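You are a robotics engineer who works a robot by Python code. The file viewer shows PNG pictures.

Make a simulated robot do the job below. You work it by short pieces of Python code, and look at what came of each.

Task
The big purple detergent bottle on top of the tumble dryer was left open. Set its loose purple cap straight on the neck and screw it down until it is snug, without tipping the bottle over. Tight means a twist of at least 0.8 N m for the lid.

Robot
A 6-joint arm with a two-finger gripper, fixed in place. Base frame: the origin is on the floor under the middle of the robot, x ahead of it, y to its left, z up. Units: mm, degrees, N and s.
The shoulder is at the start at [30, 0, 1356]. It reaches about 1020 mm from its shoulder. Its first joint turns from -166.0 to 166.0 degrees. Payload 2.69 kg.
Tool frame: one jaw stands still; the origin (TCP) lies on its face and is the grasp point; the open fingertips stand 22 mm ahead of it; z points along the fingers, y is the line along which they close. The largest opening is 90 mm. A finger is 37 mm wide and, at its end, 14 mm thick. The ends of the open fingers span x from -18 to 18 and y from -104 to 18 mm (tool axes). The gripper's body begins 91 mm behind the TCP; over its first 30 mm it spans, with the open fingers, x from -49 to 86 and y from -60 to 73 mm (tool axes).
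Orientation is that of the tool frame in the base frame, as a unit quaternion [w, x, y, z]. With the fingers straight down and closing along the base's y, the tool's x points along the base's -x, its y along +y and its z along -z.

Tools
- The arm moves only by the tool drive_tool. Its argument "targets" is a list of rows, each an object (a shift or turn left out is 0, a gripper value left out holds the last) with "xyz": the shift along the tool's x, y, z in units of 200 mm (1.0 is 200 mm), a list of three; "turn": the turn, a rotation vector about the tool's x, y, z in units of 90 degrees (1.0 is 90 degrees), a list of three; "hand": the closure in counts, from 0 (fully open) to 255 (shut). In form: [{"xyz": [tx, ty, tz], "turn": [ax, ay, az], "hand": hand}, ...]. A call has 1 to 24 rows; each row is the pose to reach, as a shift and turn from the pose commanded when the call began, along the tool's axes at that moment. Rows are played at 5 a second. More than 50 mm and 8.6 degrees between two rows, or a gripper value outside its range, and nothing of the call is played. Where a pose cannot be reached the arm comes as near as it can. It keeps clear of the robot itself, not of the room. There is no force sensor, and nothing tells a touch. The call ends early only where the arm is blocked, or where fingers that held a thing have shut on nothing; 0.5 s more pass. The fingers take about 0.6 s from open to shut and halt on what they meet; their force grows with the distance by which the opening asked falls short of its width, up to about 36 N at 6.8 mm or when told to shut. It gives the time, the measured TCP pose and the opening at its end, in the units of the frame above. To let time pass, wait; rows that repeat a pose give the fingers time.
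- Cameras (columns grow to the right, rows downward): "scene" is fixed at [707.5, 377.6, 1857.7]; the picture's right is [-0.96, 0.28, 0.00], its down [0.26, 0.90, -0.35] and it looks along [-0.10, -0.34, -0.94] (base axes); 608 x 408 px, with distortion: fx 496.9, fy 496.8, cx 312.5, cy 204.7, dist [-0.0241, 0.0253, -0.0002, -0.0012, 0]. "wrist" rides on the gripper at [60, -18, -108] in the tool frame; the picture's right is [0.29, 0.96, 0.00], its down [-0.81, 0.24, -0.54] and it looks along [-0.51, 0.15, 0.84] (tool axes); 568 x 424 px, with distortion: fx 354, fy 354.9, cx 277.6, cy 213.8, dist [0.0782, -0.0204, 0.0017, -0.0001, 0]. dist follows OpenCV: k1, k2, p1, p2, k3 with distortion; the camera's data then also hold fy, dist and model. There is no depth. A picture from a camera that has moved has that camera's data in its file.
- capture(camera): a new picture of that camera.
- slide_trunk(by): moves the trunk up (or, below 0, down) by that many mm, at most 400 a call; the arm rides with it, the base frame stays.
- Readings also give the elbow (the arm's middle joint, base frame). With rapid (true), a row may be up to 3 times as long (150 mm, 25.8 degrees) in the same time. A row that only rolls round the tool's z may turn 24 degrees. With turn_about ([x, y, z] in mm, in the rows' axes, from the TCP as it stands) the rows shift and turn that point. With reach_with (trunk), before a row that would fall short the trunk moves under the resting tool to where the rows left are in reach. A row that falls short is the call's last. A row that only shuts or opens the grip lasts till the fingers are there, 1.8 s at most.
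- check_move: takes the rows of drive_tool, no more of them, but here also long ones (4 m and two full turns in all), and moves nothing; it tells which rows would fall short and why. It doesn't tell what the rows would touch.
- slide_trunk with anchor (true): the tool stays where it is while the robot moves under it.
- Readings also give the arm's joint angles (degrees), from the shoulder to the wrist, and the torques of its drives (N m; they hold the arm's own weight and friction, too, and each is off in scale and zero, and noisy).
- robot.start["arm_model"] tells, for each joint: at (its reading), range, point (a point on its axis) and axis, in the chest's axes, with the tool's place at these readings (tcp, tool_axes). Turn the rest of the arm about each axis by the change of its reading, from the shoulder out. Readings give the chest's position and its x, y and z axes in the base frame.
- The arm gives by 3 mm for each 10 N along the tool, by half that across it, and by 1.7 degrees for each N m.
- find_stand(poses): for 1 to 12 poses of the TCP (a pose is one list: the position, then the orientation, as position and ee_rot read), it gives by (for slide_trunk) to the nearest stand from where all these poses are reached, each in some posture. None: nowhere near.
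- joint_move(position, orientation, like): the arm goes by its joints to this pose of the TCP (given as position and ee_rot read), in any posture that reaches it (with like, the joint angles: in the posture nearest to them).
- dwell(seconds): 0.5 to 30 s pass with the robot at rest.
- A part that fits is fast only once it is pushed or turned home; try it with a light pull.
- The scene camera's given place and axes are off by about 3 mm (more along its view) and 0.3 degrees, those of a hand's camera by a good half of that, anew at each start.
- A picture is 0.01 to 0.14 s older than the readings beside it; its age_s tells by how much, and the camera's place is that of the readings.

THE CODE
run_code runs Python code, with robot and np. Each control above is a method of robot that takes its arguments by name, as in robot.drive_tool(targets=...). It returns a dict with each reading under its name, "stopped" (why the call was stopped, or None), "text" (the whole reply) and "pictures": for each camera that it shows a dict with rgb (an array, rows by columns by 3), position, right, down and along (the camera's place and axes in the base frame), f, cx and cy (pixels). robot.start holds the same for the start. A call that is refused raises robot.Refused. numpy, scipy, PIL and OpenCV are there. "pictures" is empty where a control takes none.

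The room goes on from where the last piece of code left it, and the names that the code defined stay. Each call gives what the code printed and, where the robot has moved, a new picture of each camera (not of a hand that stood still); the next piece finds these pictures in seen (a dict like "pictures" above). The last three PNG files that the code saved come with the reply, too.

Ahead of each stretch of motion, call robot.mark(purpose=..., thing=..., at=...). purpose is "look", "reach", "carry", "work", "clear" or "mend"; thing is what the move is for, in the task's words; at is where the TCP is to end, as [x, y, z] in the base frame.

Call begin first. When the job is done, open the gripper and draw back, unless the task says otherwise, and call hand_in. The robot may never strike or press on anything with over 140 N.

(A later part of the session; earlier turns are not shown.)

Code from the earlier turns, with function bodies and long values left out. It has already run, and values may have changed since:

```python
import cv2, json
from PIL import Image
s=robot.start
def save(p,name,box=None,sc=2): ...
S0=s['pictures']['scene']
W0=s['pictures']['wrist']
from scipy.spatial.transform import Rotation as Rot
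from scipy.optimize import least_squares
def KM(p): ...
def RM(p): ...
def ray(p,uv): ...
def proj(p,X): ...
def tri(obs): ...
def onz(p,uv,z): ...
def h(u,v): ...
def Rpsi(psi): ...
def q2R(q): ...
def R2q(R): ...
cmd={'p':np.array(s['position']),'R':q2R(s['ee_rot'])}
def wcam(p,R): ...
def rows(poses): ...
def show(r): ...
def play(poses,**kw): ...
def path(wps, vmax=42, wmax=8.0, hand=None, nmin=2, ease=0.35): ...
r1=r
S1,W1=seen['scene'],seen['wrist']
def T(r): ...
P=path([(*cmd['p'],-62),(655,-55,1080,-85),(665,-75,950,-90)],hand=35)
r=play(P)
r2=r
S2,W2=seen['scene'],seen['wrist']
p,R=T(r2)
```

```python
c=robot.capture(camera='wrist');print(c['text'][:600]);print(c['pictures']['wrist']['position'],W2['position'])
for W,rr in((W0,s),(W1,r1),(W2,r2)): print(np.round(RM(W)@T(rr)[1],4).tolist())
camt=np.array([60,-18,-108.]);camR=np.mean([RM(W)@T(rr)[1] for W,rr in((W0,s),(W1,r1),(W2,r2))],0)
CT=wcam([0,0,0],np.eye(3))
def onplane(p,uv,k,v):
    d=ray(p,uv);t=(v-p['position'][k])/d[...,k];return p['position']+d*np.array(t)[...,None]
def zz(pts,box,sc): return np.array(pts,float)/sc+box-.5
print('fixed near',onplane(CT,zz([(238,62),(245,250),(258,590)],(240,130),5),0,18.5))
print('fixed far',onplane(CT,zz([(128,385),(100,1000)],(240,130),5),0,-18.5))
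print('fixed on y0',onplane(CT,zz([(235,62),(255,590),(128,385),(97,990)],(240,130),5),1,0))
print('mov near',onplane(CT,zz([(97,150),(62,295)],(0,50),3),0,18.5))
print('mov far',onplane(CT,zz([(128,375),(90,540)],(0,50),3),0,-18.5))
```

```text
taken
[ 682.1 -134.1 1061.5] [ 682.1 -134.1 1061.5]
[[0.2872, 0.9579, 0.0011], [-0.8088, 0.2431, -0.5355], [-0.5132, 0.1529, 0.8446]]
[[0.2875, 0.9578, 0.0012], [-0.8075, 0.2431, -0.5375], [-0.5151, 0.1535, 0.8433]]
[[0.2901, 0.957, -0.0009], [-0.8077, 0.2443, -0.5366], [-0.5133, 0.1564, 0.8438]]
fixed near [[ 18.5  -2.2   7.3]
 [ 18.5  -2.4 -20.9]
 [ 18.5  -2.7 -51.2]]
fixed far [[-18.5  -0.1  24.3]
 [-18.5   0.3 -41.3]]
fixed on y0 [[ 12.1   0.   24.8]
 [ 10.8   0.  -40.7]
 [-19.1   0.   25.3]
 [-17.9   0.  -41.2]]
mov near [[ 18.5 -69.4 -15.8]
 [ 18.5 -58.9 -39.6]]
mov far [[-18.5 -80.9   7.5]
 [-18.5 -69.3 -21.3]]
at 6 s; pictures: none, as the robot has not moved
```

```python
from scipy import ndimage as ni
def blob(p,uv,rad=5):
    g=p['rgb'].astype(float).mean(2);u0,v0=int(round(uv[0])),int(round(uv[1]))
    V,U=np.mgrid[v0-rad:v0+rad+1,u0-rad:u0+rad+1];G=g[V,U]
    f=lambda x:(x[0]+x[1]*(U-u0)+x[2]*(V-v0)-x[3]*np.exp(-((U-x[4])**2+(V-x[5])**2)/(2*x[6]**2))-G).ravel()
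    x=least_squares(f,[G.max(),0,0,15,uv[0],uv[1],rad/3]).x;return x[4:6]
pics={'S':S0,'W0':W0,'W1':W1,'W2':W2}
t3=lambda u,v:(u/3-.5,v/3-.5)
pts={'s1':{'S':h(456,491),'W0':h(335,360),'W1':t3(395,185)},
's2':{'S':h(476,524),'W0':h(385,362),'W1':t3(459,278),'W2':(59,265)},
's3':{'S':h(352,527),'W0':h(327,466),'W1':t3(160,254)},
's4':{'S':h(240,555),'W0':h(310,555)},
's5':{'S':h(620,482),'W0':h(415,181),'W1':t3(794,202)}}
for k,o in pts.items():
    for c in o:
        b=blob(pics[c],o[c],{'S':6,'W0':7,'W1':9,'W2':12}[c]);print(k,c,b-o[c],end='; ');o[c]=b
circ={'captop':{'W2':zz([(85,520),(110,380),(165,285),(245,215),(340,168),(460,157),(580,180),(690,230),(780,310),(850,410),(888,510),(902,620),(890,725),(848,820),(788,895),(710,947),(625,978),(535,986),(430,972),(340,935),(250,875),(170,785),(110,665)],(135,20),7),
'W0':zz([(110,355),(130,280),(200,208),(150,480),(230,575),(330,645),(440,672),(540,650),(605,590),(632,500),(590,360),(510,268),(400,203),(290,186)],(48,72),12),
'S':zz([(165,320),(200,212),(280,145),(375,122),(480,150),(555,225),(580,310),(545,410),(470,475),(365,502),(260,475),(190,405)],(235,155),16)},
'capbot':{'W2':zz([(370,130),(450,94),(540,82),(640,100),(740,150),(820,222),(880,305),(915,395),(925,470)],(135,20),7),
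'W0':zz([(400,107),(470,106),(560,138),(650,205),(720,290),(758,390),(745,480)],(48,72),12),
'S':zz([(230,540),(300,595),(395,612),(490,590),(570,525),(607,430)],(235,155),16)},
'neck':{'W1':zz([(140,510),(165,430),(240,375),(360,350),(480,372),(580,430),(635,495),(648,560),(610,635),(530,690),(420,714),(300,690),(200,620),(155,565)],(150,260),10),
'S':zz([(170,480),(212,365),(325,314),(435,360),(481,470),(440,588),(325,637),(212,592)],(235,265),9)}}
cinit={'captop':[701,-80,887,27],'capbot':[701,-80,850,27],'neck':[742,259,1098,26]}
def adj(p,dp,dr):
    c=dict(p);M=RM(p);c['position']=p['position']+M.T@dp
    c['right'],c['down'],c['along']=Rot.from_rotvec(dr,degrees=True).as_matrix()@M;return c
def BA():
    names=[k for k in pics if k!='S']
    def unpack(x):
        C={'S':adj(S0,x[0:3],x[3:6])};i=12
        for n in names: C[n]=adj(pics[n],x[6:9]+x[i:i+3],x[9:12]+x[i+3:i+6]);i+=6
        zt=x[i];i+=1;Pn={}
        for k in pts: Pn[k]=np.r_[x[i:i+2],zt];i+=2
        Cc={}
        for k in circ: Cc[k]=x[i:i+4];i+=4
        return C,zt,Pn,Cc
    sig=np.r_[3,3,5,.3,.3,.3,1.7,1.7,2.5,.17,.17,.17,np.tile([.8,.8,.8,.1,.1,.1],len(names))]
    def res(x):
        C,zt,Pn,Cc=unpack(x);R_=[x[:len(sig)]/sig]
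        for k,o in pts.items():
            for c,uv in o.items(): R_.append((proj(C[c],Pn[k])-uv)/.4)
        for k,o in circ.items():
            for c,uv in o.items():
                X=onz(C[c],uv,Cc[k][2]);d=np.linalg.norm(X[:,:2]-Cc[k][:2],axis=1)-Cc[k][3]
                R_.append(d/(np.linalg.norm(C[c]['position']-Cc[k][:3])/C[c]['f'])/.8)
        R_.append((Cc['captop'][:2]-Cc['capbot'][:2])/.1);R_.append([(Cc['capbot'][2]-zt)/.3,(Cc['capbot'][3]-Cc['captop'][3])/1.])
        return np.concatenate(R_)
    x0=np.r_[np.zeros(len(sig)),850,np.concatenate([onz(S0,o['S'],850)[:2] for o in pts.values()]),np.concatenate([cinit[k] for k in circ])]
    o=least_squares(res,x0,loss='soft_l1',f_scale=2);sd=np.sqrt(np.diag(np.linalg.inv(o.jac.T@o.jac)))
    C,zt,Pn,Cc=unpack(o.x);print('\ncost',o.cost,len(o.fun),'zt',zt,sd[len(sig)]);print(np.round(o.x[:len(sig)].reshape(-1,6),2).tolist());print(Cc,sd[-4*len(circ):])
    return o.x,C,zt,Cc
xb,C,zt,Cc=BA()
```

```text
s1 S [-0.2 -0.3]; s1 W0 [-0.8  0.4]; s1 W1 [-0.2  0.1]; s2 S [-0.3  0.3]; s2 W0 [0.  0.1]; s2 W1 [0.3 0.4]; s2 W2 [0.1 0.4]; s3 S [-0.4  0.1]; s3 W0 [-0.2  0.2]; s3 W1 [0.1 0.3]; s4 S [-0.1  0.6]; s4 W0 [-0.1  0.1]; s5 S [-0.1  0. ]; s5 W0 [ 0.4 -0.3]; s5 W1 [-0.2  0.2]; 
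cost 9.266257768189051 157 zt 849.2545658179803 2.7895325162184146
[[-2.08, -0.87, 2.12, -0.21, 0.12, -0.11], [1.67, -0.41, -0.89, 0.05, -0.04, 0.06], [0.17, 0.02, -0.0, -0.01, -0.04, 0.03], [0.27, 0.05, 0.11, 0.01, -0.02, -0.01], [-0.1, -0.16, -0.2, 0.01, 0.04, 0.0]]
{'captop': array([700.6, -78.1, 887.5,  28. ]), 'capbot': array([700.6, -78.1, 849.3,  28.3]), 'neck': array([ 741.4,  255.7, 1101.8,   25.8])} [1.1 1.3 2.8 0.3 1.1 1.3 2.8 0.4 1.3 1.4 2.4 0.3]
at 6 s; pictures: none, as the robot has not moved
```

```python
G=np.array([671.6,-78.7,874.3])
robot.mark(purpose='reach',thing='purple cap',at=G.tolist())
P=path([(*cmd['p'],-90),(667.5,-78.5,895,-90),(*G,-90)],vmax=18,hand=35,ease=.7)
P+=[(G,Rpsi(-90),70),(G,Rpsi(-90),255)]
print(len(P))
r=play(P);r3=r
```

```text
9
t 9.6 stopped None pos [672.6, -79.7, 877.8] err [ 1.  -1.   3.5] rot err [0.08, -0.08, 0.24] grip 58.2
  q [7.2, 76.8, 0.0, 69.7, 0.3, 33.1, -97.2] tau [-1.71, -31.83, -0.06, -6.59, -0.36, -0.1, -0.25] chest [5.5, -0.3, 1355.8]
at 10 s; pictures: scene, wrist
```

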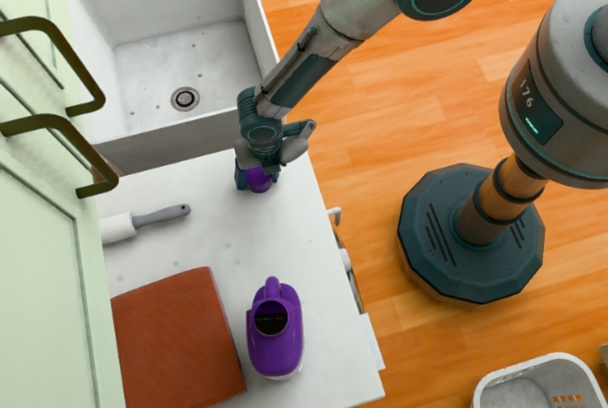

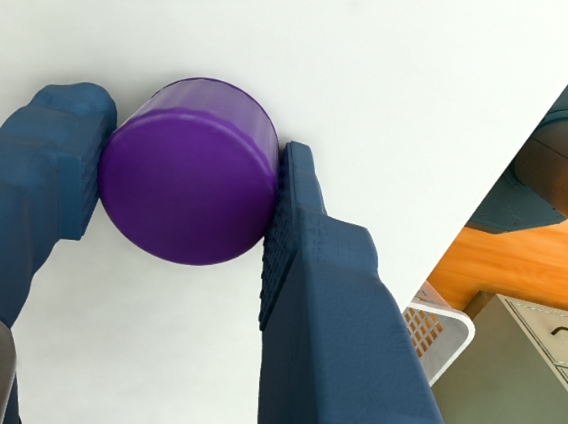

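```python
S3,W3=seen['scene'],seen['wrist']
def circle(c,r,n=72,R=np.eye(3)):
    a=np.linspace(0,2*np.pi,n,endpoint=False);return np.array(c)+np.c_[r*np.cos(a),r*np.sin(a),0*a]@R.T
def overlay(p,cam,curves,name,box,sc):
    im=np.array(Image.fromarray(p['rgb']).crop(box).resize((int((box[2]-box[0])*sc),int((box[3]-box[1])*sc)),Image.BICUBIC))
    for X,col in curves:
        for u_,v_ in (proj(cam,X)+.5-box[:2])*sc: cv2.circle(im,(int(round(u_)),int(round(v_))),2,col,-1)
    Image.fromarray(im).save(name)
C3=adj(W3,xb[6:9],xb[9:12])
overlay(W3,C3,[(circle(Cc['captop'][:3],28),(0,255,0)),(circle(Cc['capbot'][:3],28.3),(255,0,0))],'a.png',(80,60,310,280),5)
CTa=adj(CT,xb[6:9],xb[9:12])
def toolof(W):
    R=RM(W).T@RM(CT);return W['position']-R@camt,R
p,R=toolof(W3);print(p,R.T@(Cc['captop'][:3]-p))
```

```text
[674.3 -80.  878.3] [ -2.  -26.3  -9.2]
at 10 s; pictures: a.png
```

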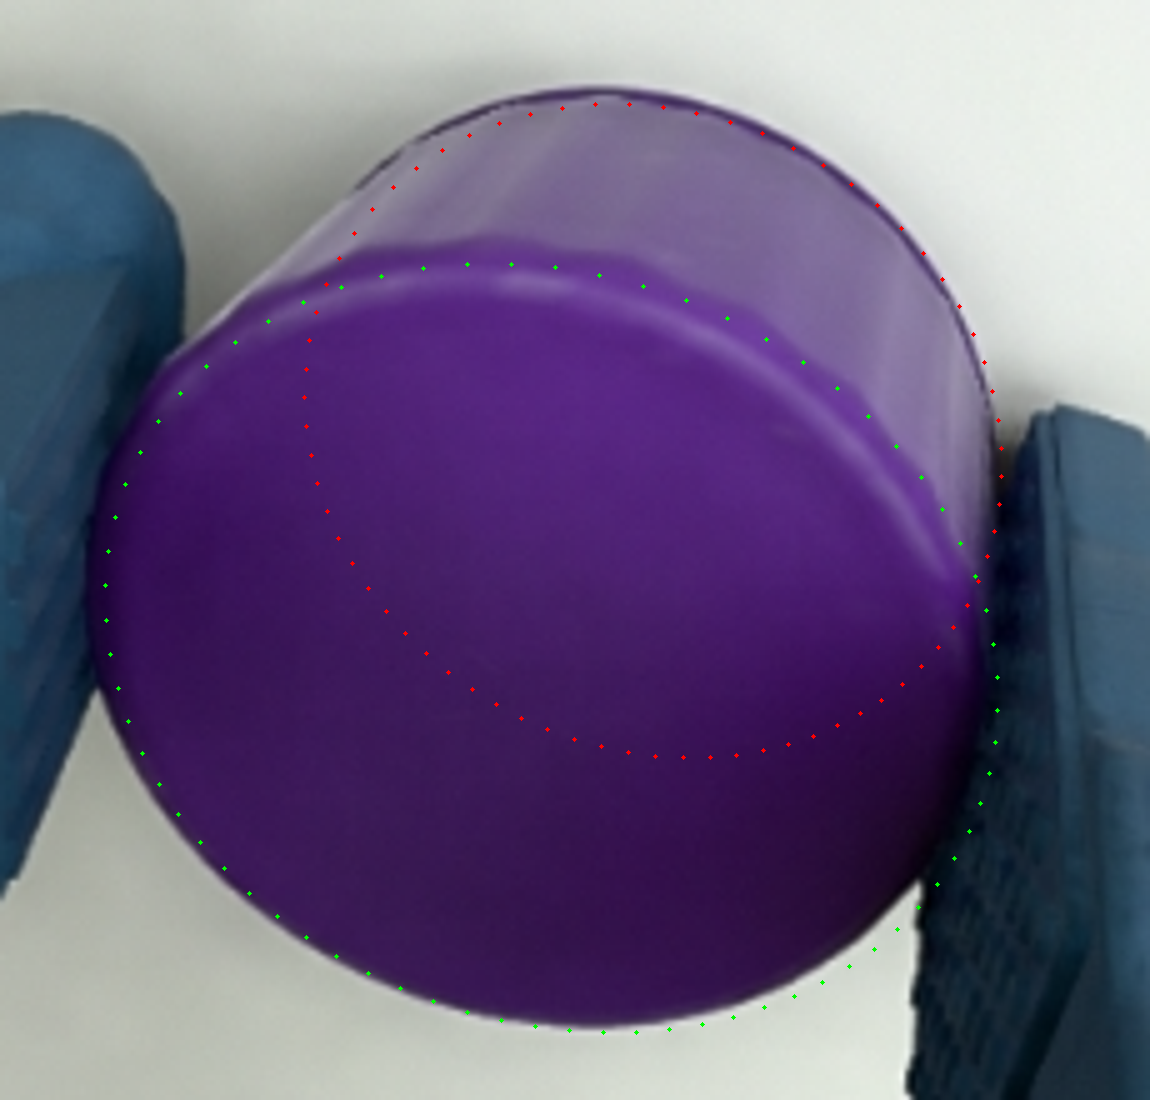

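```python
robot.mark(purpose='carry',thing='purple cap',at=[743,228,1118])
P=path([(*cmd['p'],-90),(673,-75,930,-90),(700,20,1125,-100),(730,160,1180,-115)],ease=.6);print(len(P))
r=play(P);r4=r
```

```text
16
t 14.0 stopped None pos [729.7, 159.1, 1184.4] err [-0.3 -0.9  4.4] rot err [0.25, -0.03, 0.09] grip 58.2
  q [-12.8, 55.4, 0.0, 60.5, 0.0, 63.6, -102.1] tau [-1.94, -32.74, 0.85, -10.03, -0.13, 0.06, -0.31] chest [6.2, 1.5, 1354.9]
at 14 s; pictures: scene, wrist
```

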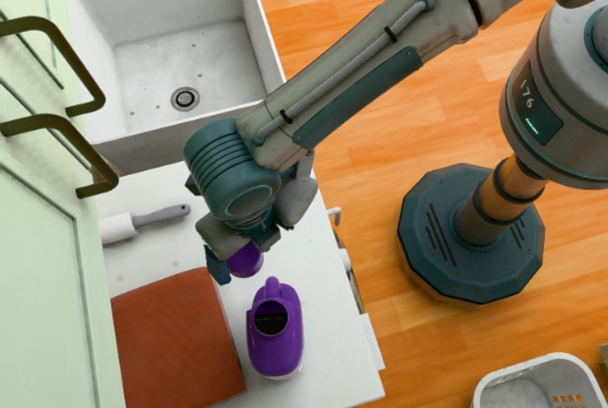

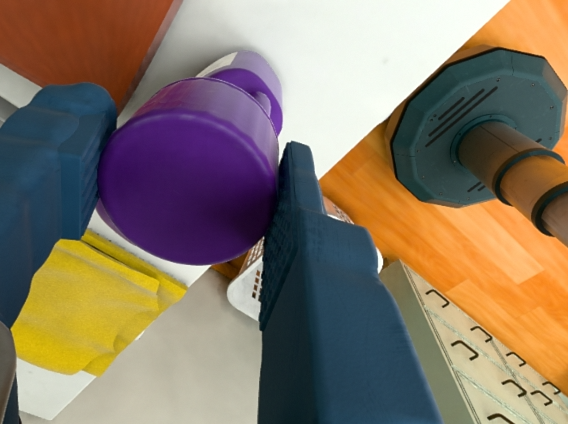

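```python
S4,W4=seen['scene'],seen['wrist']
print(toolof(W4)[0])
capt=np.array([-1.3,-27.5,0])
Nk=Cc['neck'][:3].copy()
A=np.r_[Nk[:2],1174]-Rpsi(-155)@(capt-[14,0,0]);print(A)
print(proj(wcam(A+[0,0,4],Rpsi(-155)),circle(Nk,26,8)))
P=path([(*cmd['p'],-115),(*A,-155)],ease=.4);print(len(P))
r=play(P);r5=r
```

```text
[ 731.   158.8 1184.8]
[ 743.7  224.3 1174. ]
[[208.7  89.6]
 [177.5 109.9]
 [174.1 145.6]
 [196.9 174.1]
 [231.2 181.9]
 [260.2 165.8]
 [268.3 132.7]
 [247.8  99.9]]
7
t 16.0 stopped None pos [743.4, 223.6, 1177.0] err [-0.3 -0.7  3. ] rot err [-0.09, 0.14, 0.29] grip 58.2
  q [-17.5, 61.9, 0.0, 48.4, -0.2, 69.4, -137.1] tau [-1.81, -33.07, 0.88, -10.49, -0.28, 0.04, -0.28] chest [6.3, 2.0, 1354.9]
at 16 s; pictures: scene, wrist
```

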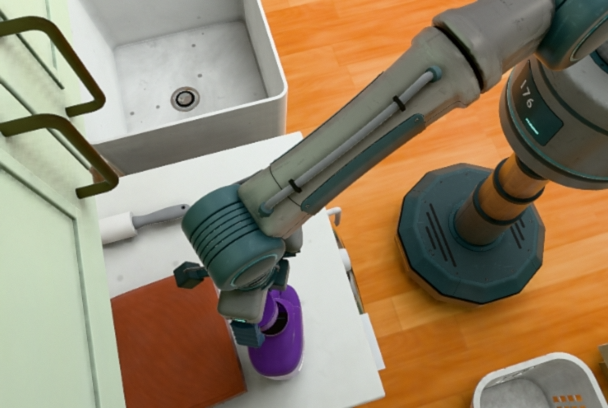

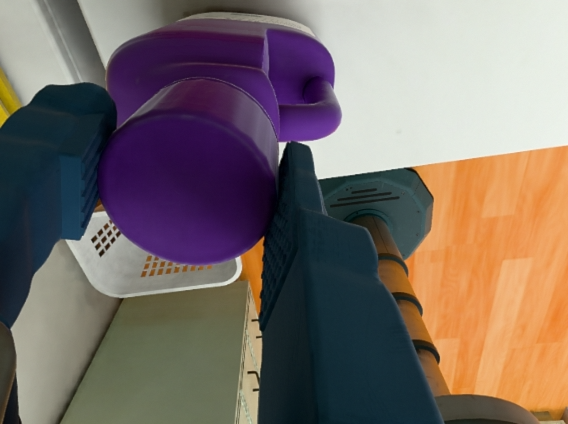

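```python
S5,W5=seen['scene'],seen['wrist']
print(toolof(W5)[0])
B=np.r_[Nk[:2],1156]-Rpsi(-183)@(capt+[9,0,0]);print(B)
Rb=Rpsi(-183);nt=Rb.T@(Nk-B-[0,0,3]);print(nt)
overlay(W5,CTa,[(circle([-1.3,-27.5,-9.5],28),(0,255,0)),(circle([-1.3,-27.5,28.7],28.3),(255,0,0)),(circle(nt,26),(255,255,0))],'a.png',(80,20,310,280),4)
for S_,W_,n in((S4,W4,'b.png'),(S5,W5,'c.png')):
    p,R=toolof(W_)
    overlay(S_,C['S'],[(circle(p+R@[-1.3,-27.5,-9.5],28,36),(0,255,0)),(circle(p+R@[-1.3,-27.5,28.7],28.3,36),(255,0,0)),(circle(Nk,26,36),(255,255,0))],n,(200,225,310,355),8)
```

```text
[ 743.8  224.4 1176.4]
[ 735.2  227.8 1156. ]
[  7.7 -27.5  57.2]
at 16 s; pictures: a.png, b.png, c.png
```

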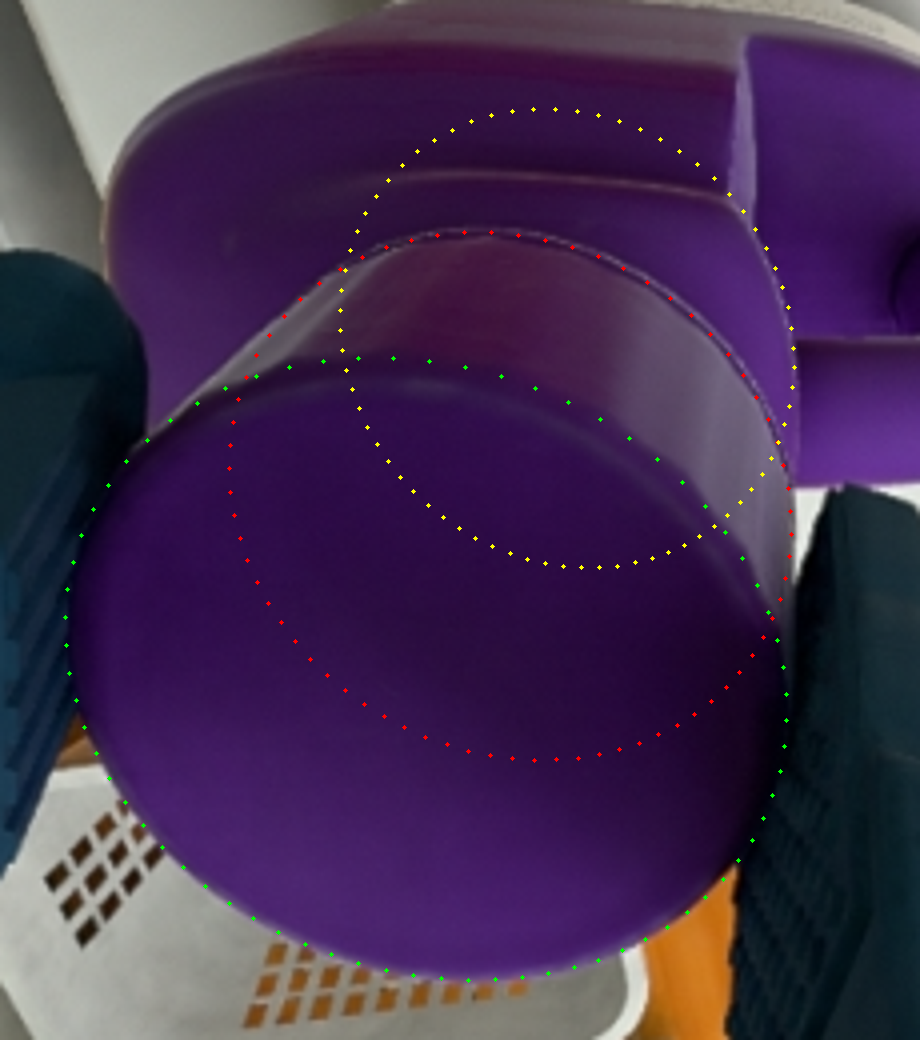

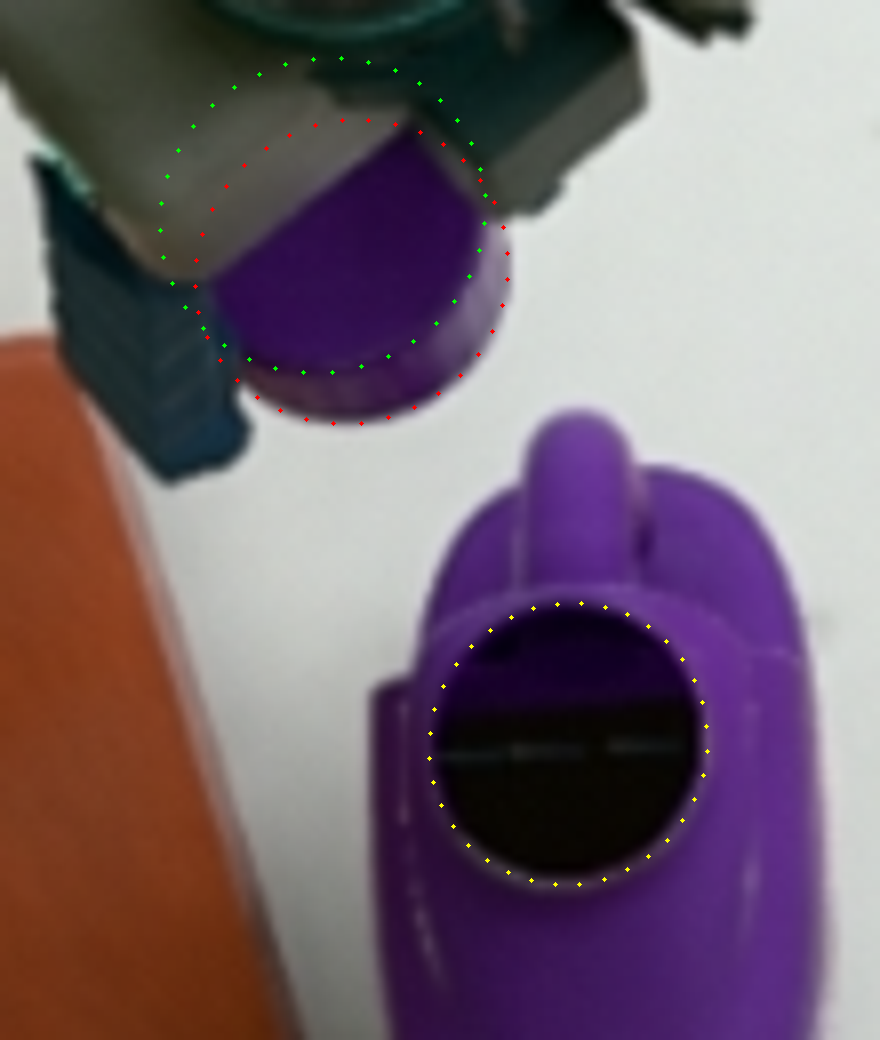

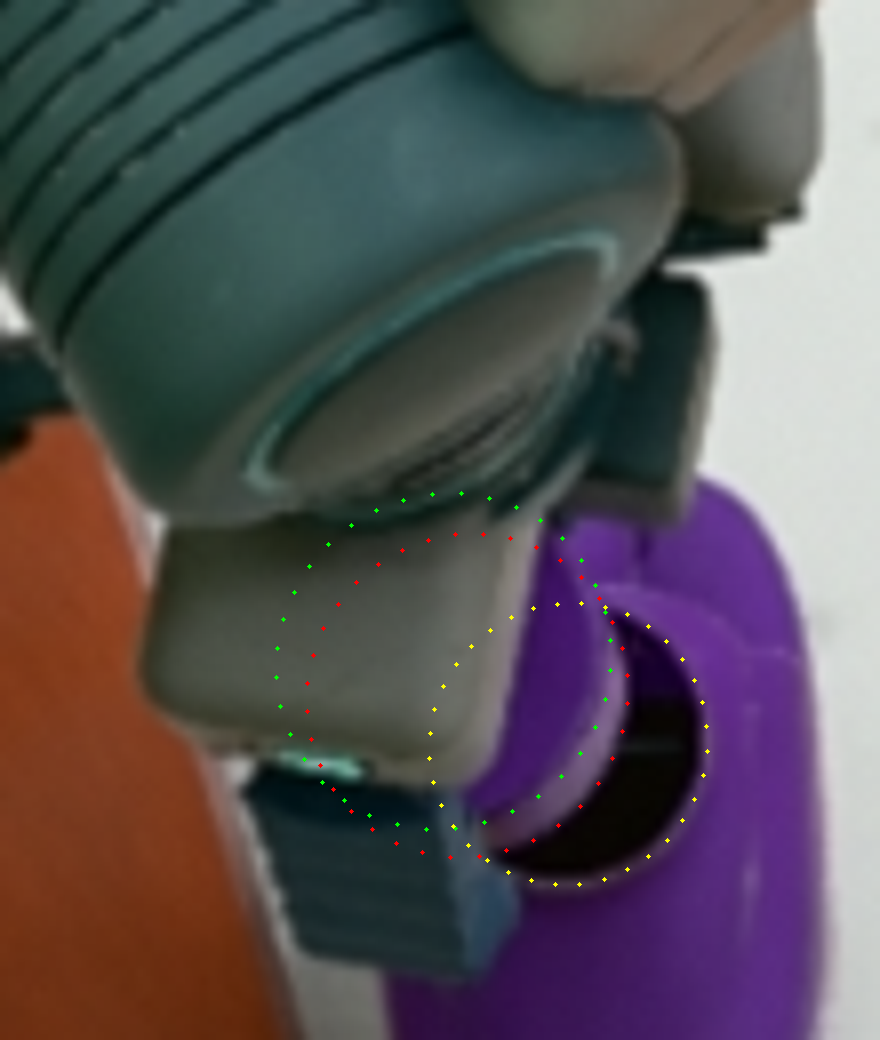

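```python
B=np.r_[Nk[:2],1154]-Rpsi(-183)@(capt+[6,0,0])
P=path([(*cmd['p'],-155),(*B,-183)],ease=.4);print(len(P))
r=play(P);r6=r
```

```text
5
t 17.4 stopped None pos [739.6, 227.3, 1156.3] err [ 1.4 -0.7  2.3] rot err [-0.12, 0.23, 0.14] grip 58.2
  q [-17.9, 62.3, 0.0, 50.7, -0.2, 66.5, -165.0] tau [-2.85, -33.64, 0.53, -9.16, 0.02, 0.6, -0.41] chest [5.4, 1.5, 1355.3]
at 17 s; pictures: scene, wrist
```

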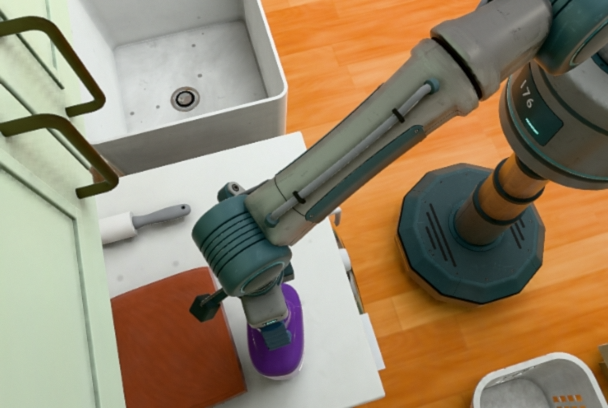

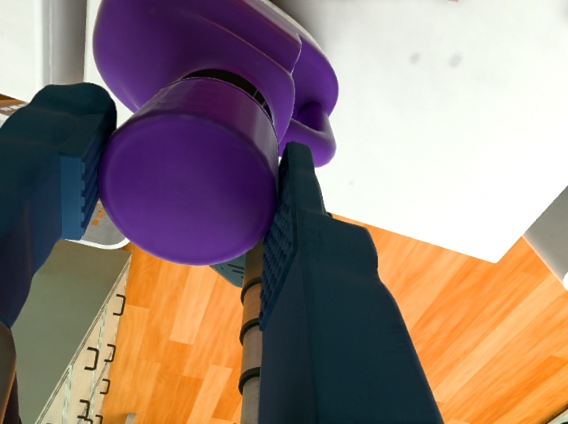

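```python
S6,W6=seen['scene'],seen['wrist']
p,R=toolof(W6);print(p,R.T@(Nk-p))
C6=adj(W6,xb[6:9],xb[9:12])
def gam(W,g=.55):
    c=dict(W);c['rgb']=(255*(W['rgb']/255.)**g).astype(np.uint8);return c
overlay(gam(W6),C6,[(circle(Nk,25.8),(255,255,0))],'a.png',(145,30,305,170),7)
save(gam(W6),'b.png',(145,30,305,170),7)
```

```text
[ 739.9  229.2 1156.4] [  2.5 -26.4  54.5]
at 17 s; pictures: a.png, b.png
```

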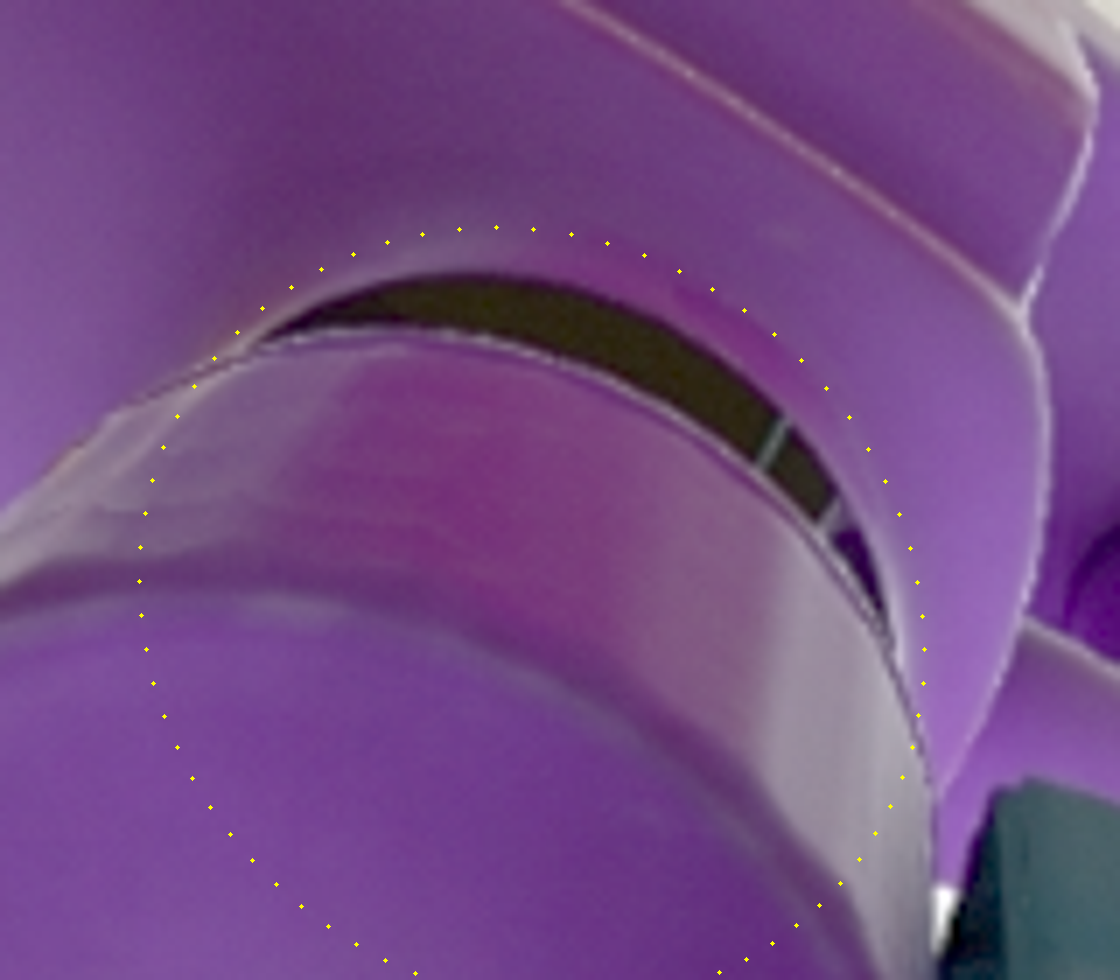

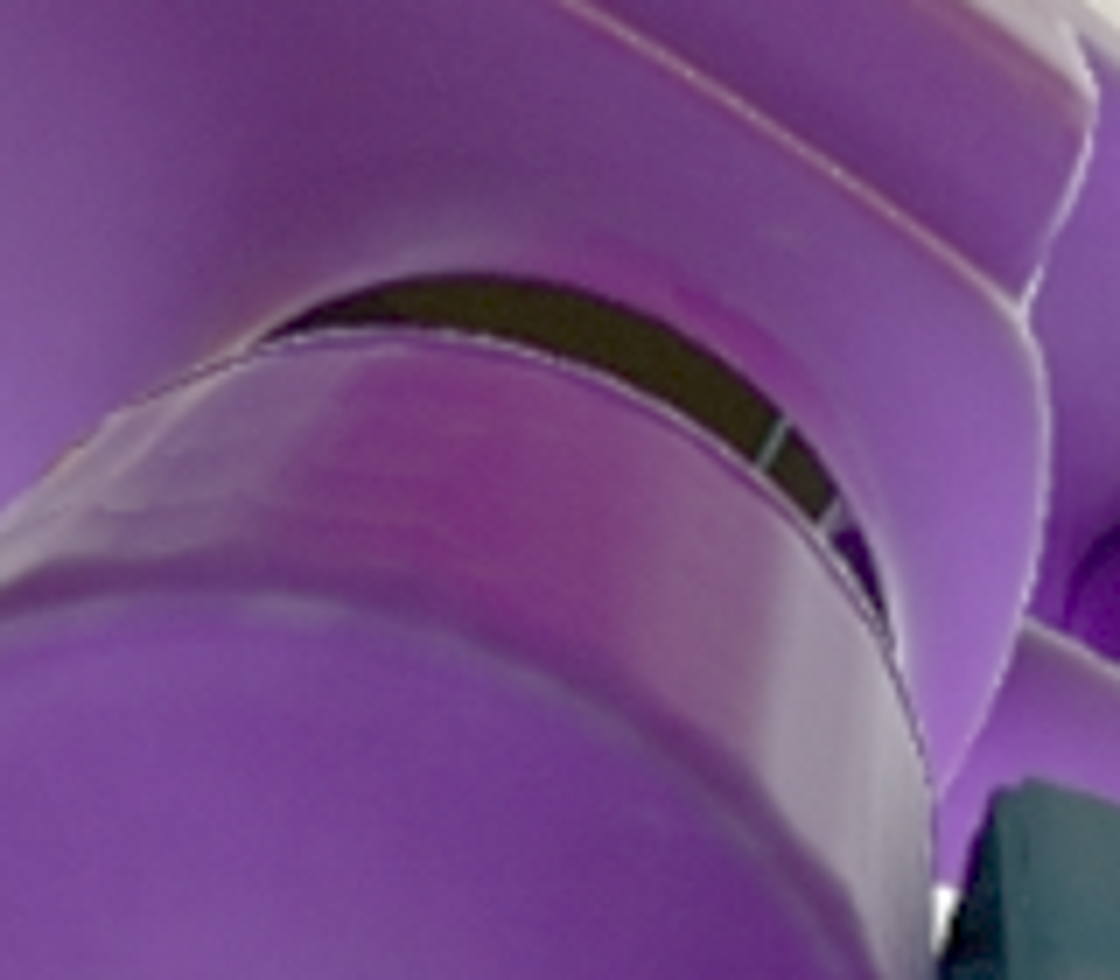

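```python
pics['W6']=W6
for k,uv in (('s1',(455,60)),('s2',(415,58)),('s5',(351,184))):
    b=blob(W6,uv,9);print(k,b,proj(C6,onz(C['S'],pts[k]['S'],zt)));pts[k]['W6']=b
nk=circ.pop('neck')
circ['neck']={'W1':nk['W1'][[2,3,4,5,6]],'S':zz([(174,480),(214,368),(325,317),(432,363),(478,470),(436,583),(325,628),(216,588)],(235,265),9),
 'W6':zz([(270,335),(330,302),(400,280),(480,272),(560,282),(640,308),(720,356),(785,418),(840,498),(875,570),(890,630)],(145,30),7)}
circ['necko']={'W1':nk['W1'][[0,8,9,10,11,12,13]]};cinit['necko']=cinit['neck']
import inspect
def BA2():
    names=[k for k in pics if k!='S']
    sig=np.r_[3,3,5,.3,.3,.3,1.7,1.7,2.5,.17,.17,.17,np.tile([.9,.9,.9,.12,.12,.12],len(names))]
    def unpack(x):
        C={'S':adj(S0,x[0:3],x[3:6]),'T':adj(CT,x[6:9],x[9:12])};i=12
        for n in names: C[n]=adj(pics[n],x[6:9]+x[i:i+3],x[9:12]+x[i+3:i+6]);i+=6
        zt=x[i];i+=1;Pn={}
        for k in pts: Pn[k]=np.r_[x[i:i+2],zt];i+=2
        Cc={}
        for k in circ: Cc[k]=x[i:i+4];i+=4
        return C,zt,Pn,Cc
    def res(x):
        C,zt,Pn,Cc=unpack(x);R_=[x[:len(sig)]/sig]
        for k,o in pts.items():
            for c,uv in o.items(): R_.append((proj(C[c],Pn[k])-uv)/.4)
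        for k,o in circ.items():
            for c,uv in o.items():
                X=onz(C[c],uv,Cc[k][2]);d=np.linalg.norm(X[:,:2]-Cc[k][:2],axis=1)-Cc[k][3]
                R_.append(d/(np.linalg.norm(C[c]['position']-Cc[k][:3])/C[c]['f'])/.7)
        R_.append((Cc['captop'][:2]-Cc['capbot'][:2])/.1);R_.append([(Cc['capbot'][2]-zt)/.3,(Cc['capbot'][3]-Cc['captop'][3])/1.])
        R_.append((Cc['neck'][:3]-Cc['necko'][:3])/.1);R_.append([(Cc['necko'][3]-Cc['neck'][3]-1)/.7])
        R_.append([(Cc['ht'][3]-Cc['captop'][3])/.1,(Cc['hb'][3]-Cc['capbot'][3])/.1,(Cc['hb'][2]-Cc['ht'][2]-Cc['captop'][2]+Cc['capbot'][2])/.2,(Cc['ht'][1]+Cc['ht'][3]-.5)/.7])
        return np.concatenate(R_)
    x0=np.r_[np.zeros(len(sig)),850,np.concatenate([onz(S0,o['S'],850)[:2] for o in pts.values()]),np.concatenate([cinit[k] for k in circ])]
    o=least_squares(res,x0,loss='soft_l1',f_scale=2);sd=np.sqrt(np.diag(np.linalg.inv(o.jac.T@o.jac)))
    C,zt,Pn,Cc=unpack(o.x);print('cost',o.cost,len(o.fun),'zt',zt,sd[len(sig)]);print(np.round(o.x[:len(sig)].reshape(-1,6),2).tolist());print(Cc,sd[-4*len(circ):])
    return o.x,C,zt,Cc
circ['hb']={'T':zz([(110,414),(170,380),(240,346),(330,325),(420,326),(520,341),(610,370),(690,415),(760,470),(820,532),(870,600),(905,675),(928,760)],(145,30),7)}
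circ['ht']={'T':zz([(87,560),(97,685),(135,770),(200,855),(290,935),(400,992),(500,1020),(600,1028),(700,1016),(800,978),(880,918),(490,236),(630,256),(765,314),(855,390),(370,247),(255,295),(165,365)],(80,60),5)}
cinit['hb']=[-1,-27.5,28.7,28];cinit['ht']=[-1,-27.5,-9.5,28]
xb,C,zt,Cc=BA2()
# neck in the tool frame at W6
nt=C['T']['position']+RM(C['T']).T@RM(C['W6'])@(Cc['neck'][:3]-C['W6']['position']);print('neck in tool',nt,'vertical in tool',np.round(RM(C['T']).T@RM(C['W6'])@[0,0,-1],4).tolist())
```

```text
s1 [454.8  60.3] [456.8  59.3]
s2 [414.3  57.7] [416.3  56.7]
s5 [350.9 182.5] [351.6 181.6]
cost 23.212560071837284 217 zt 848.4548845581775 2.6955111479538565
[[-0.39, -1.33, 2.14, -0.19, 0.18, -0.0], [1.92, -0.48, -0.81, -0.03, -0.07, 0.08], [0.12, 0.06, -0.17, -0.0, -0.04, 0.07], [0.61, 0.43, 0.18, 0.02, -0.04, 0.05], [-0.03, -0.05, 0.1, 0.03, 0.04, 0.0], [0.74, -0.34, -0.07, 0.02, 0.02, -0.05]]
{'captop': array([700.2, -78.1, 887.1,  28. ]), 'capbot': array([700.2, -78.1, 848.5,  28.3]), 'neck': array([ 739.9,  255.6, 1101.9,   25.2]), 'necko': array([ 739.9,  255.6, 1101.9,   25.7]), 'hb': array([ -0.2, -27. ,  28.2,  28.2]), 'ht': array([ -0.2, -26.9, -10.3,  28. ])} [0.9 1.1 2.6 0.2 0.9 1.1 2.7 0.3 0.9 0.8 2.3 0.3 0.9 0.9 2.3 0.4 0.9 0.6
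 2.4 0.3 1.  0.6 2.3 0.2]
neck in tool [  0.5 -27.1  54.4] vertical in tool [-0.0053, -0.0026, 1.0]
at 17 s; pictures: none, as the robot has not moved
```

```python
capt=np.array([-0.3,-27.1,0])
AX=(cmd['p']+[0.8,0,0]+Rpsi(-183)@capt)[:2];print(AX)
def at(psi,z,off=0): return np.r_[AX,z]-Rpsi(psi)@(capt-[0,off,0])
robot.mark(purpose='carry',thing='purple cap',at=at(-183,1119).tolist())
P=[(at(-183,z),Rpsi(-183)) for z in (1148,1140,1133,1128,1124,1121,1119)]
r=play(P);r7=r
```

```text
[737.2 255. ]
t 19.0 stopped None pos [740.9, 226.5, 1128.5] err [ 1.9 -1.5  9.5] rot err [0.11, 0.23, 0.02] grip 58.2
  q [-17.7, 64.9, 0.0, 50.3, 0.2, 64.4, -165.2] tau [-2.98, -25.11, 0.63, -5.77, 0.07, 0.64, -0.47] chest [3.8, 0.9, 1356.5]
at 19 s; pictures: scene, wrist
```

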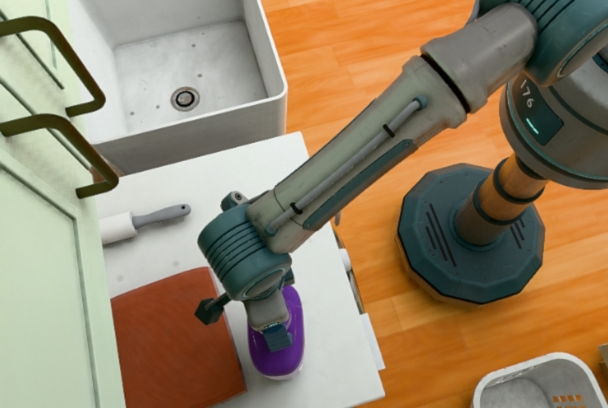

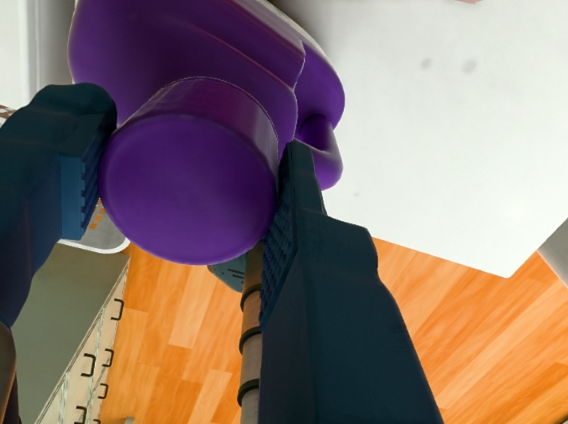

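```python
S7,W7=seen['scene'],seen['wrist']
p,R=toolof(W7);print(p,R.T@(Cc['neck'][:3]-p))
C7=adj(W7,xb[6:9],xb[9:12])
pics['W7']=W7
for k,uv in (('s1',(469,67)),('s2',(426,64))):
    b=blob(W7,uv,9);print(k,b,proj(C7,onz(C['S'],pts[k]['S'],zt)));pts[k]['W7']=b
xb,C,zt,Cc=BA2()
nt=C['T']['position']+RM(C['T']).T@RM(C['W7'])@(Cc['neck'][:3]-C['W7']['position']);print('neck in tool',nt)
save(gam(W7),'a.png',(145,30,305,170),7)
save(gam(W1,.6),'b.png',(150,250,250,345),10)
a=np.dstack([gam(W6)['rgb'][...,2],gam(W7)['rgb'][...,2],gam(W7)['rgb'][...,2]]);save({'rgb':a},'c.png',(40,0,360,280),3.5)
```

```text
[ 738.9  227.8 1126.5] [  2.3 -27.6  24.7]
s1 [469.5  66.1] [470.3  63.2]
s2 [425.6  63.3] [426.5  60.6]
cost 24.39953265172505 227 zt 848.5723587745119 2.6876706976908253
[[-0.32, -1.25, 2.03, -0.22, 0.17, 0.02], [2.08, -0.7, -1.12, -0.05, -0.08, 0.1], [-0.01, 0.07, -0.2, -0.0, -0.02, 0.07], [0.63, 0.44, 0.2, 0.03, -0.05, 0.03], [0.15, 0.06, 0.13, 0.04, 0.03, 0.01], [0.66, 0.12, 0.17, 0.08, 0.03, -0.07], [0.1, -0.67, -0.29, -0.09, -0.03, 0.03]]
{'captop': array([699.9, -78.4, 887.2,  28. ]), 'capbot': array([699.9, -78.5, 848.6,  28.3]), 'neck': array([ 739.6,  255.5, 1101.8,   25.3]), 'necko': array([ 739.6,  255.5, 1101.9,   25.7]), 'hb': array([  0.2, -26.9,  28.1,  28.3]), 'ht': array([  0.2, -26.9, -10.4,  28. ])} [0.8 1.1 2.6 0.2 0.8 1.1 2.7 0.3 0.8 0.8 2.4 0.3 0.8 0.8 2.4 0.4 0.9 0.6
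 2.4 0.3 0.9 0.6 2.3 0.2]
neck in tool [  1.  -27.4  24.5]
at 19 s; pictures: a.png, b.png, c.png
```

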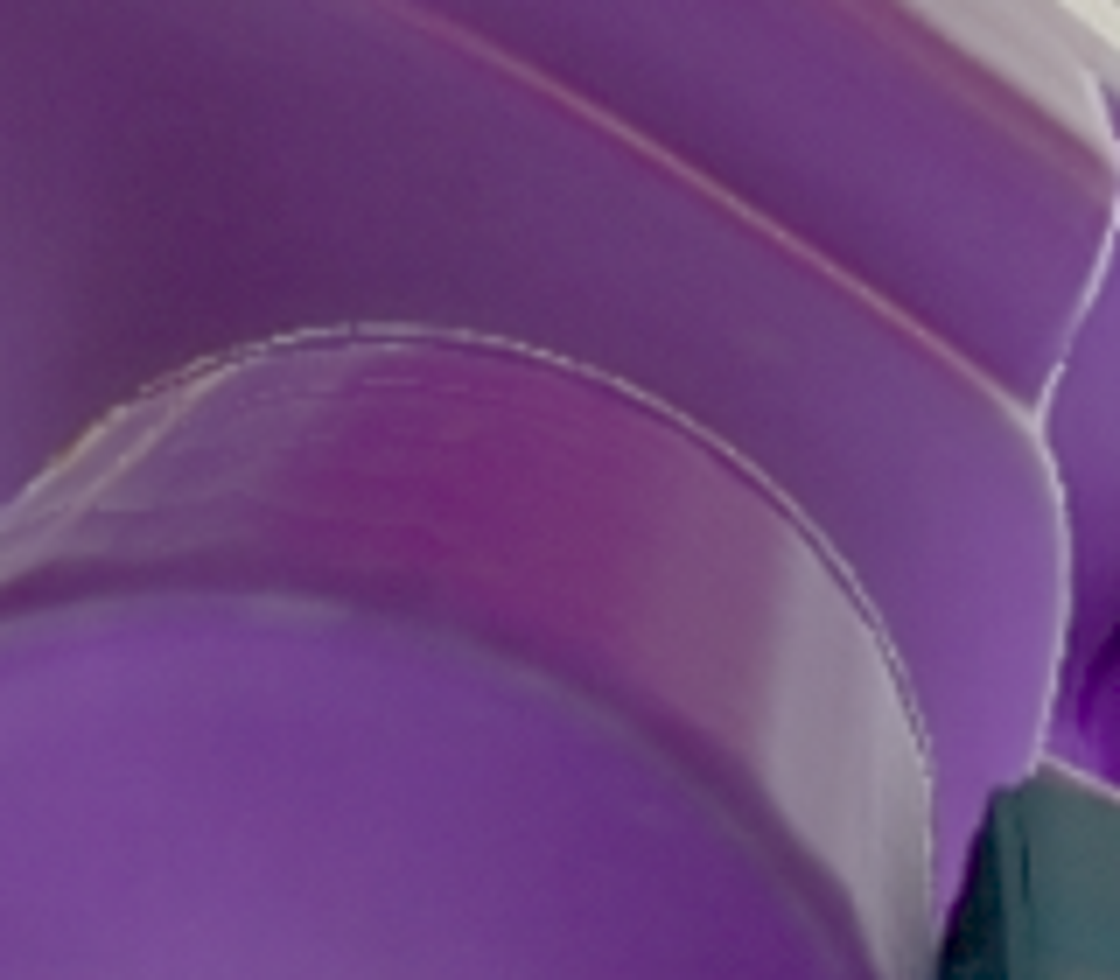

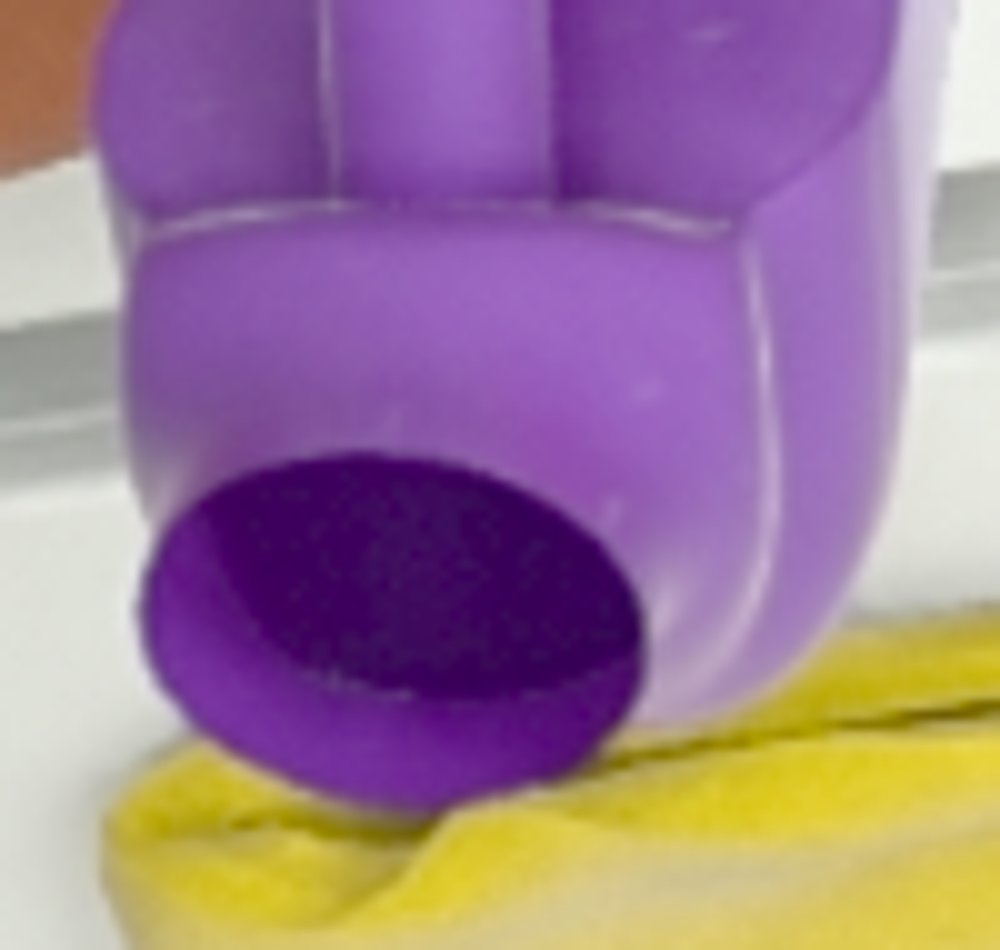

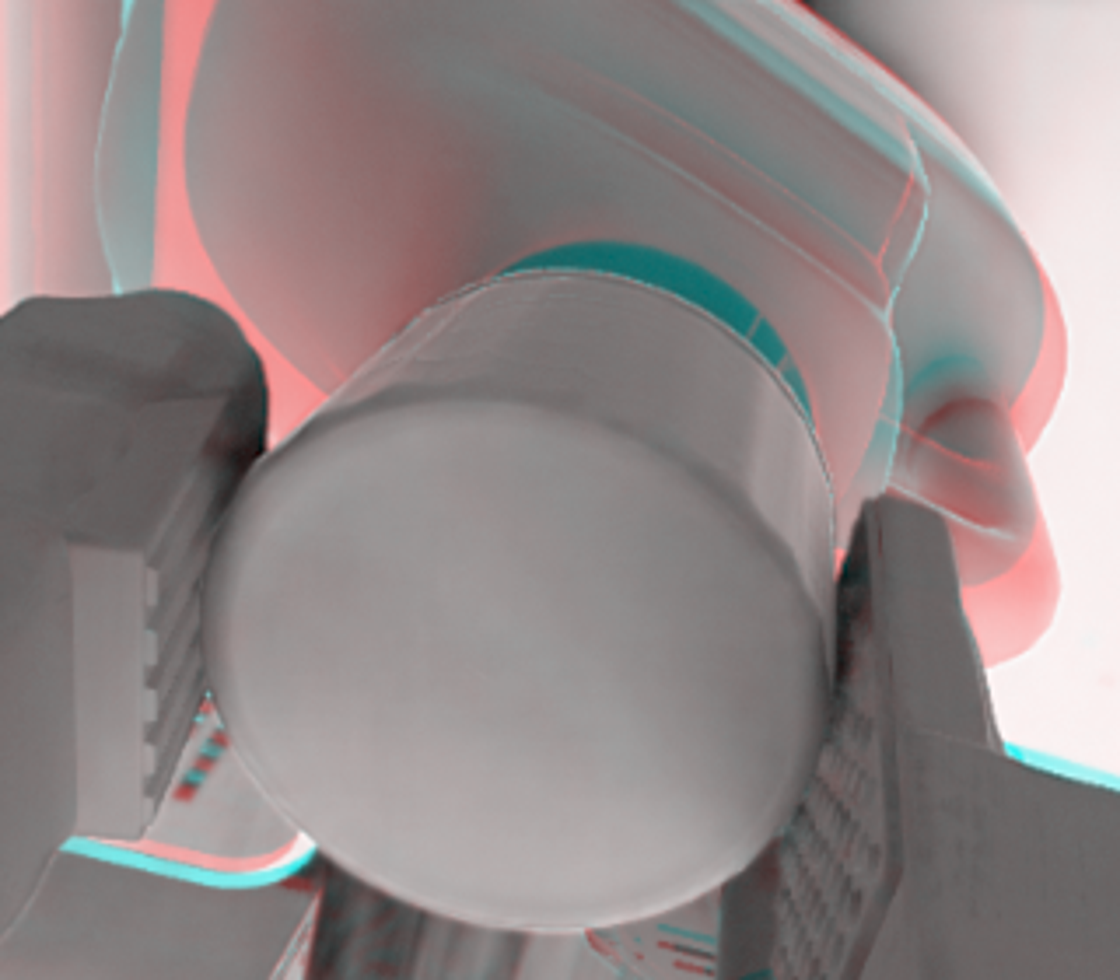

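```python
capt=np.array([0,-27.0,0]);AX=(cmd['p']+Rpsi(-183)@capt)[:2];print(AX)
def turn(p0,p1,z0,z1,step=8.4,hand=None,off=0):
    n=int(np.ceil(abs(p1-p0)/step));return [(at(p0+(p1-p0)*i/n,z0+(z1-z0)*i/n,off),Rpsi(p0+(p1-p0)*i/n),hand) for i in range(1,n+1)]
robot.mark(purpose='work',thing='purple cap',at=at(0,1117.5).tolist())
r=play(turn(-183,-91,1119,1118.3));r8=r
p,R=T(r);print('cap axis',p+R@capt)
```

```text
[737.5 254.9]
t 21.7 stopped None pos [712.1, 254.3, 1126.6] err [ 1.6 -0.2  8.3] rot err [0.41, -0.24, -0.13] grip 58.2
  q [-20.4, 61.3, 0.0, 57.9, 0.0, 60.1, -70.8] tau [-1.77, -24.56, 1.13, -4.83, -0.27, 0.42, -0.23] chest [3.3, 1.4, 1356.4]
cap axis [ 739.1  254.8 1126.8]
at 22 s; pictures: scene, wrist
```

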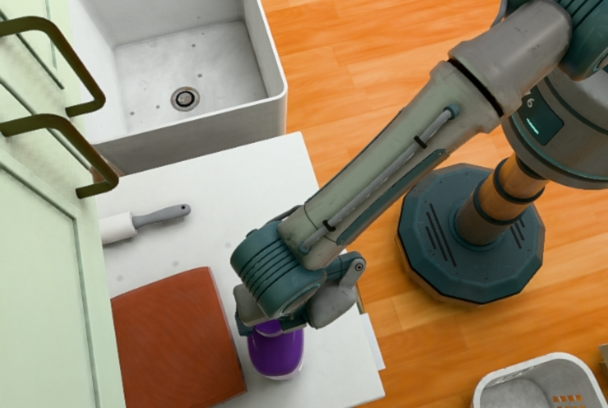

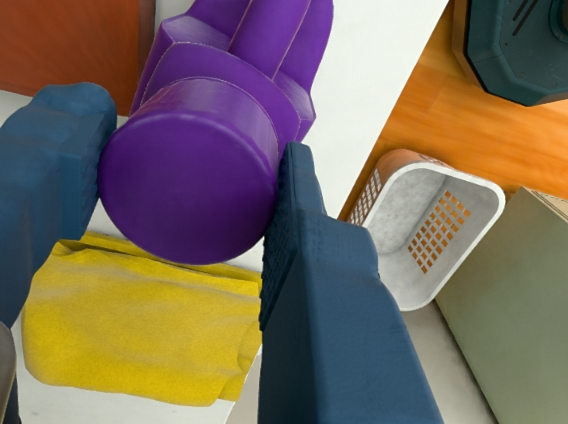

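```python
S8,W8=seen['scene'],seen['wrist'];print(toolof(W8)[0])
r=play(turn(-91,1,1118.3,1117.5));r9=r
p,R=T(r);print('cap axis',p+R@capt)
```

```text
[ 711.6  253.8 1125.4]
t 24.2 stopped None pos [740.3, 281.1, 1125.4] err [ 2.3 -0.8  7.9] rot err [0.23, -0.23, -0.08] grip 58.2
  q [-21.7, 69.2, 0.0, 41.5, -0.4, 68.9, 22.7] tau [-2.26, -28.35, 0.73, -6.29, -0.37, 0.55, -0.11] chest [5.5, 1.4, 1355.0]
cap axis [ 739.9  254.1 1125.5]
at 24 s; pictures: scene, wrist
```

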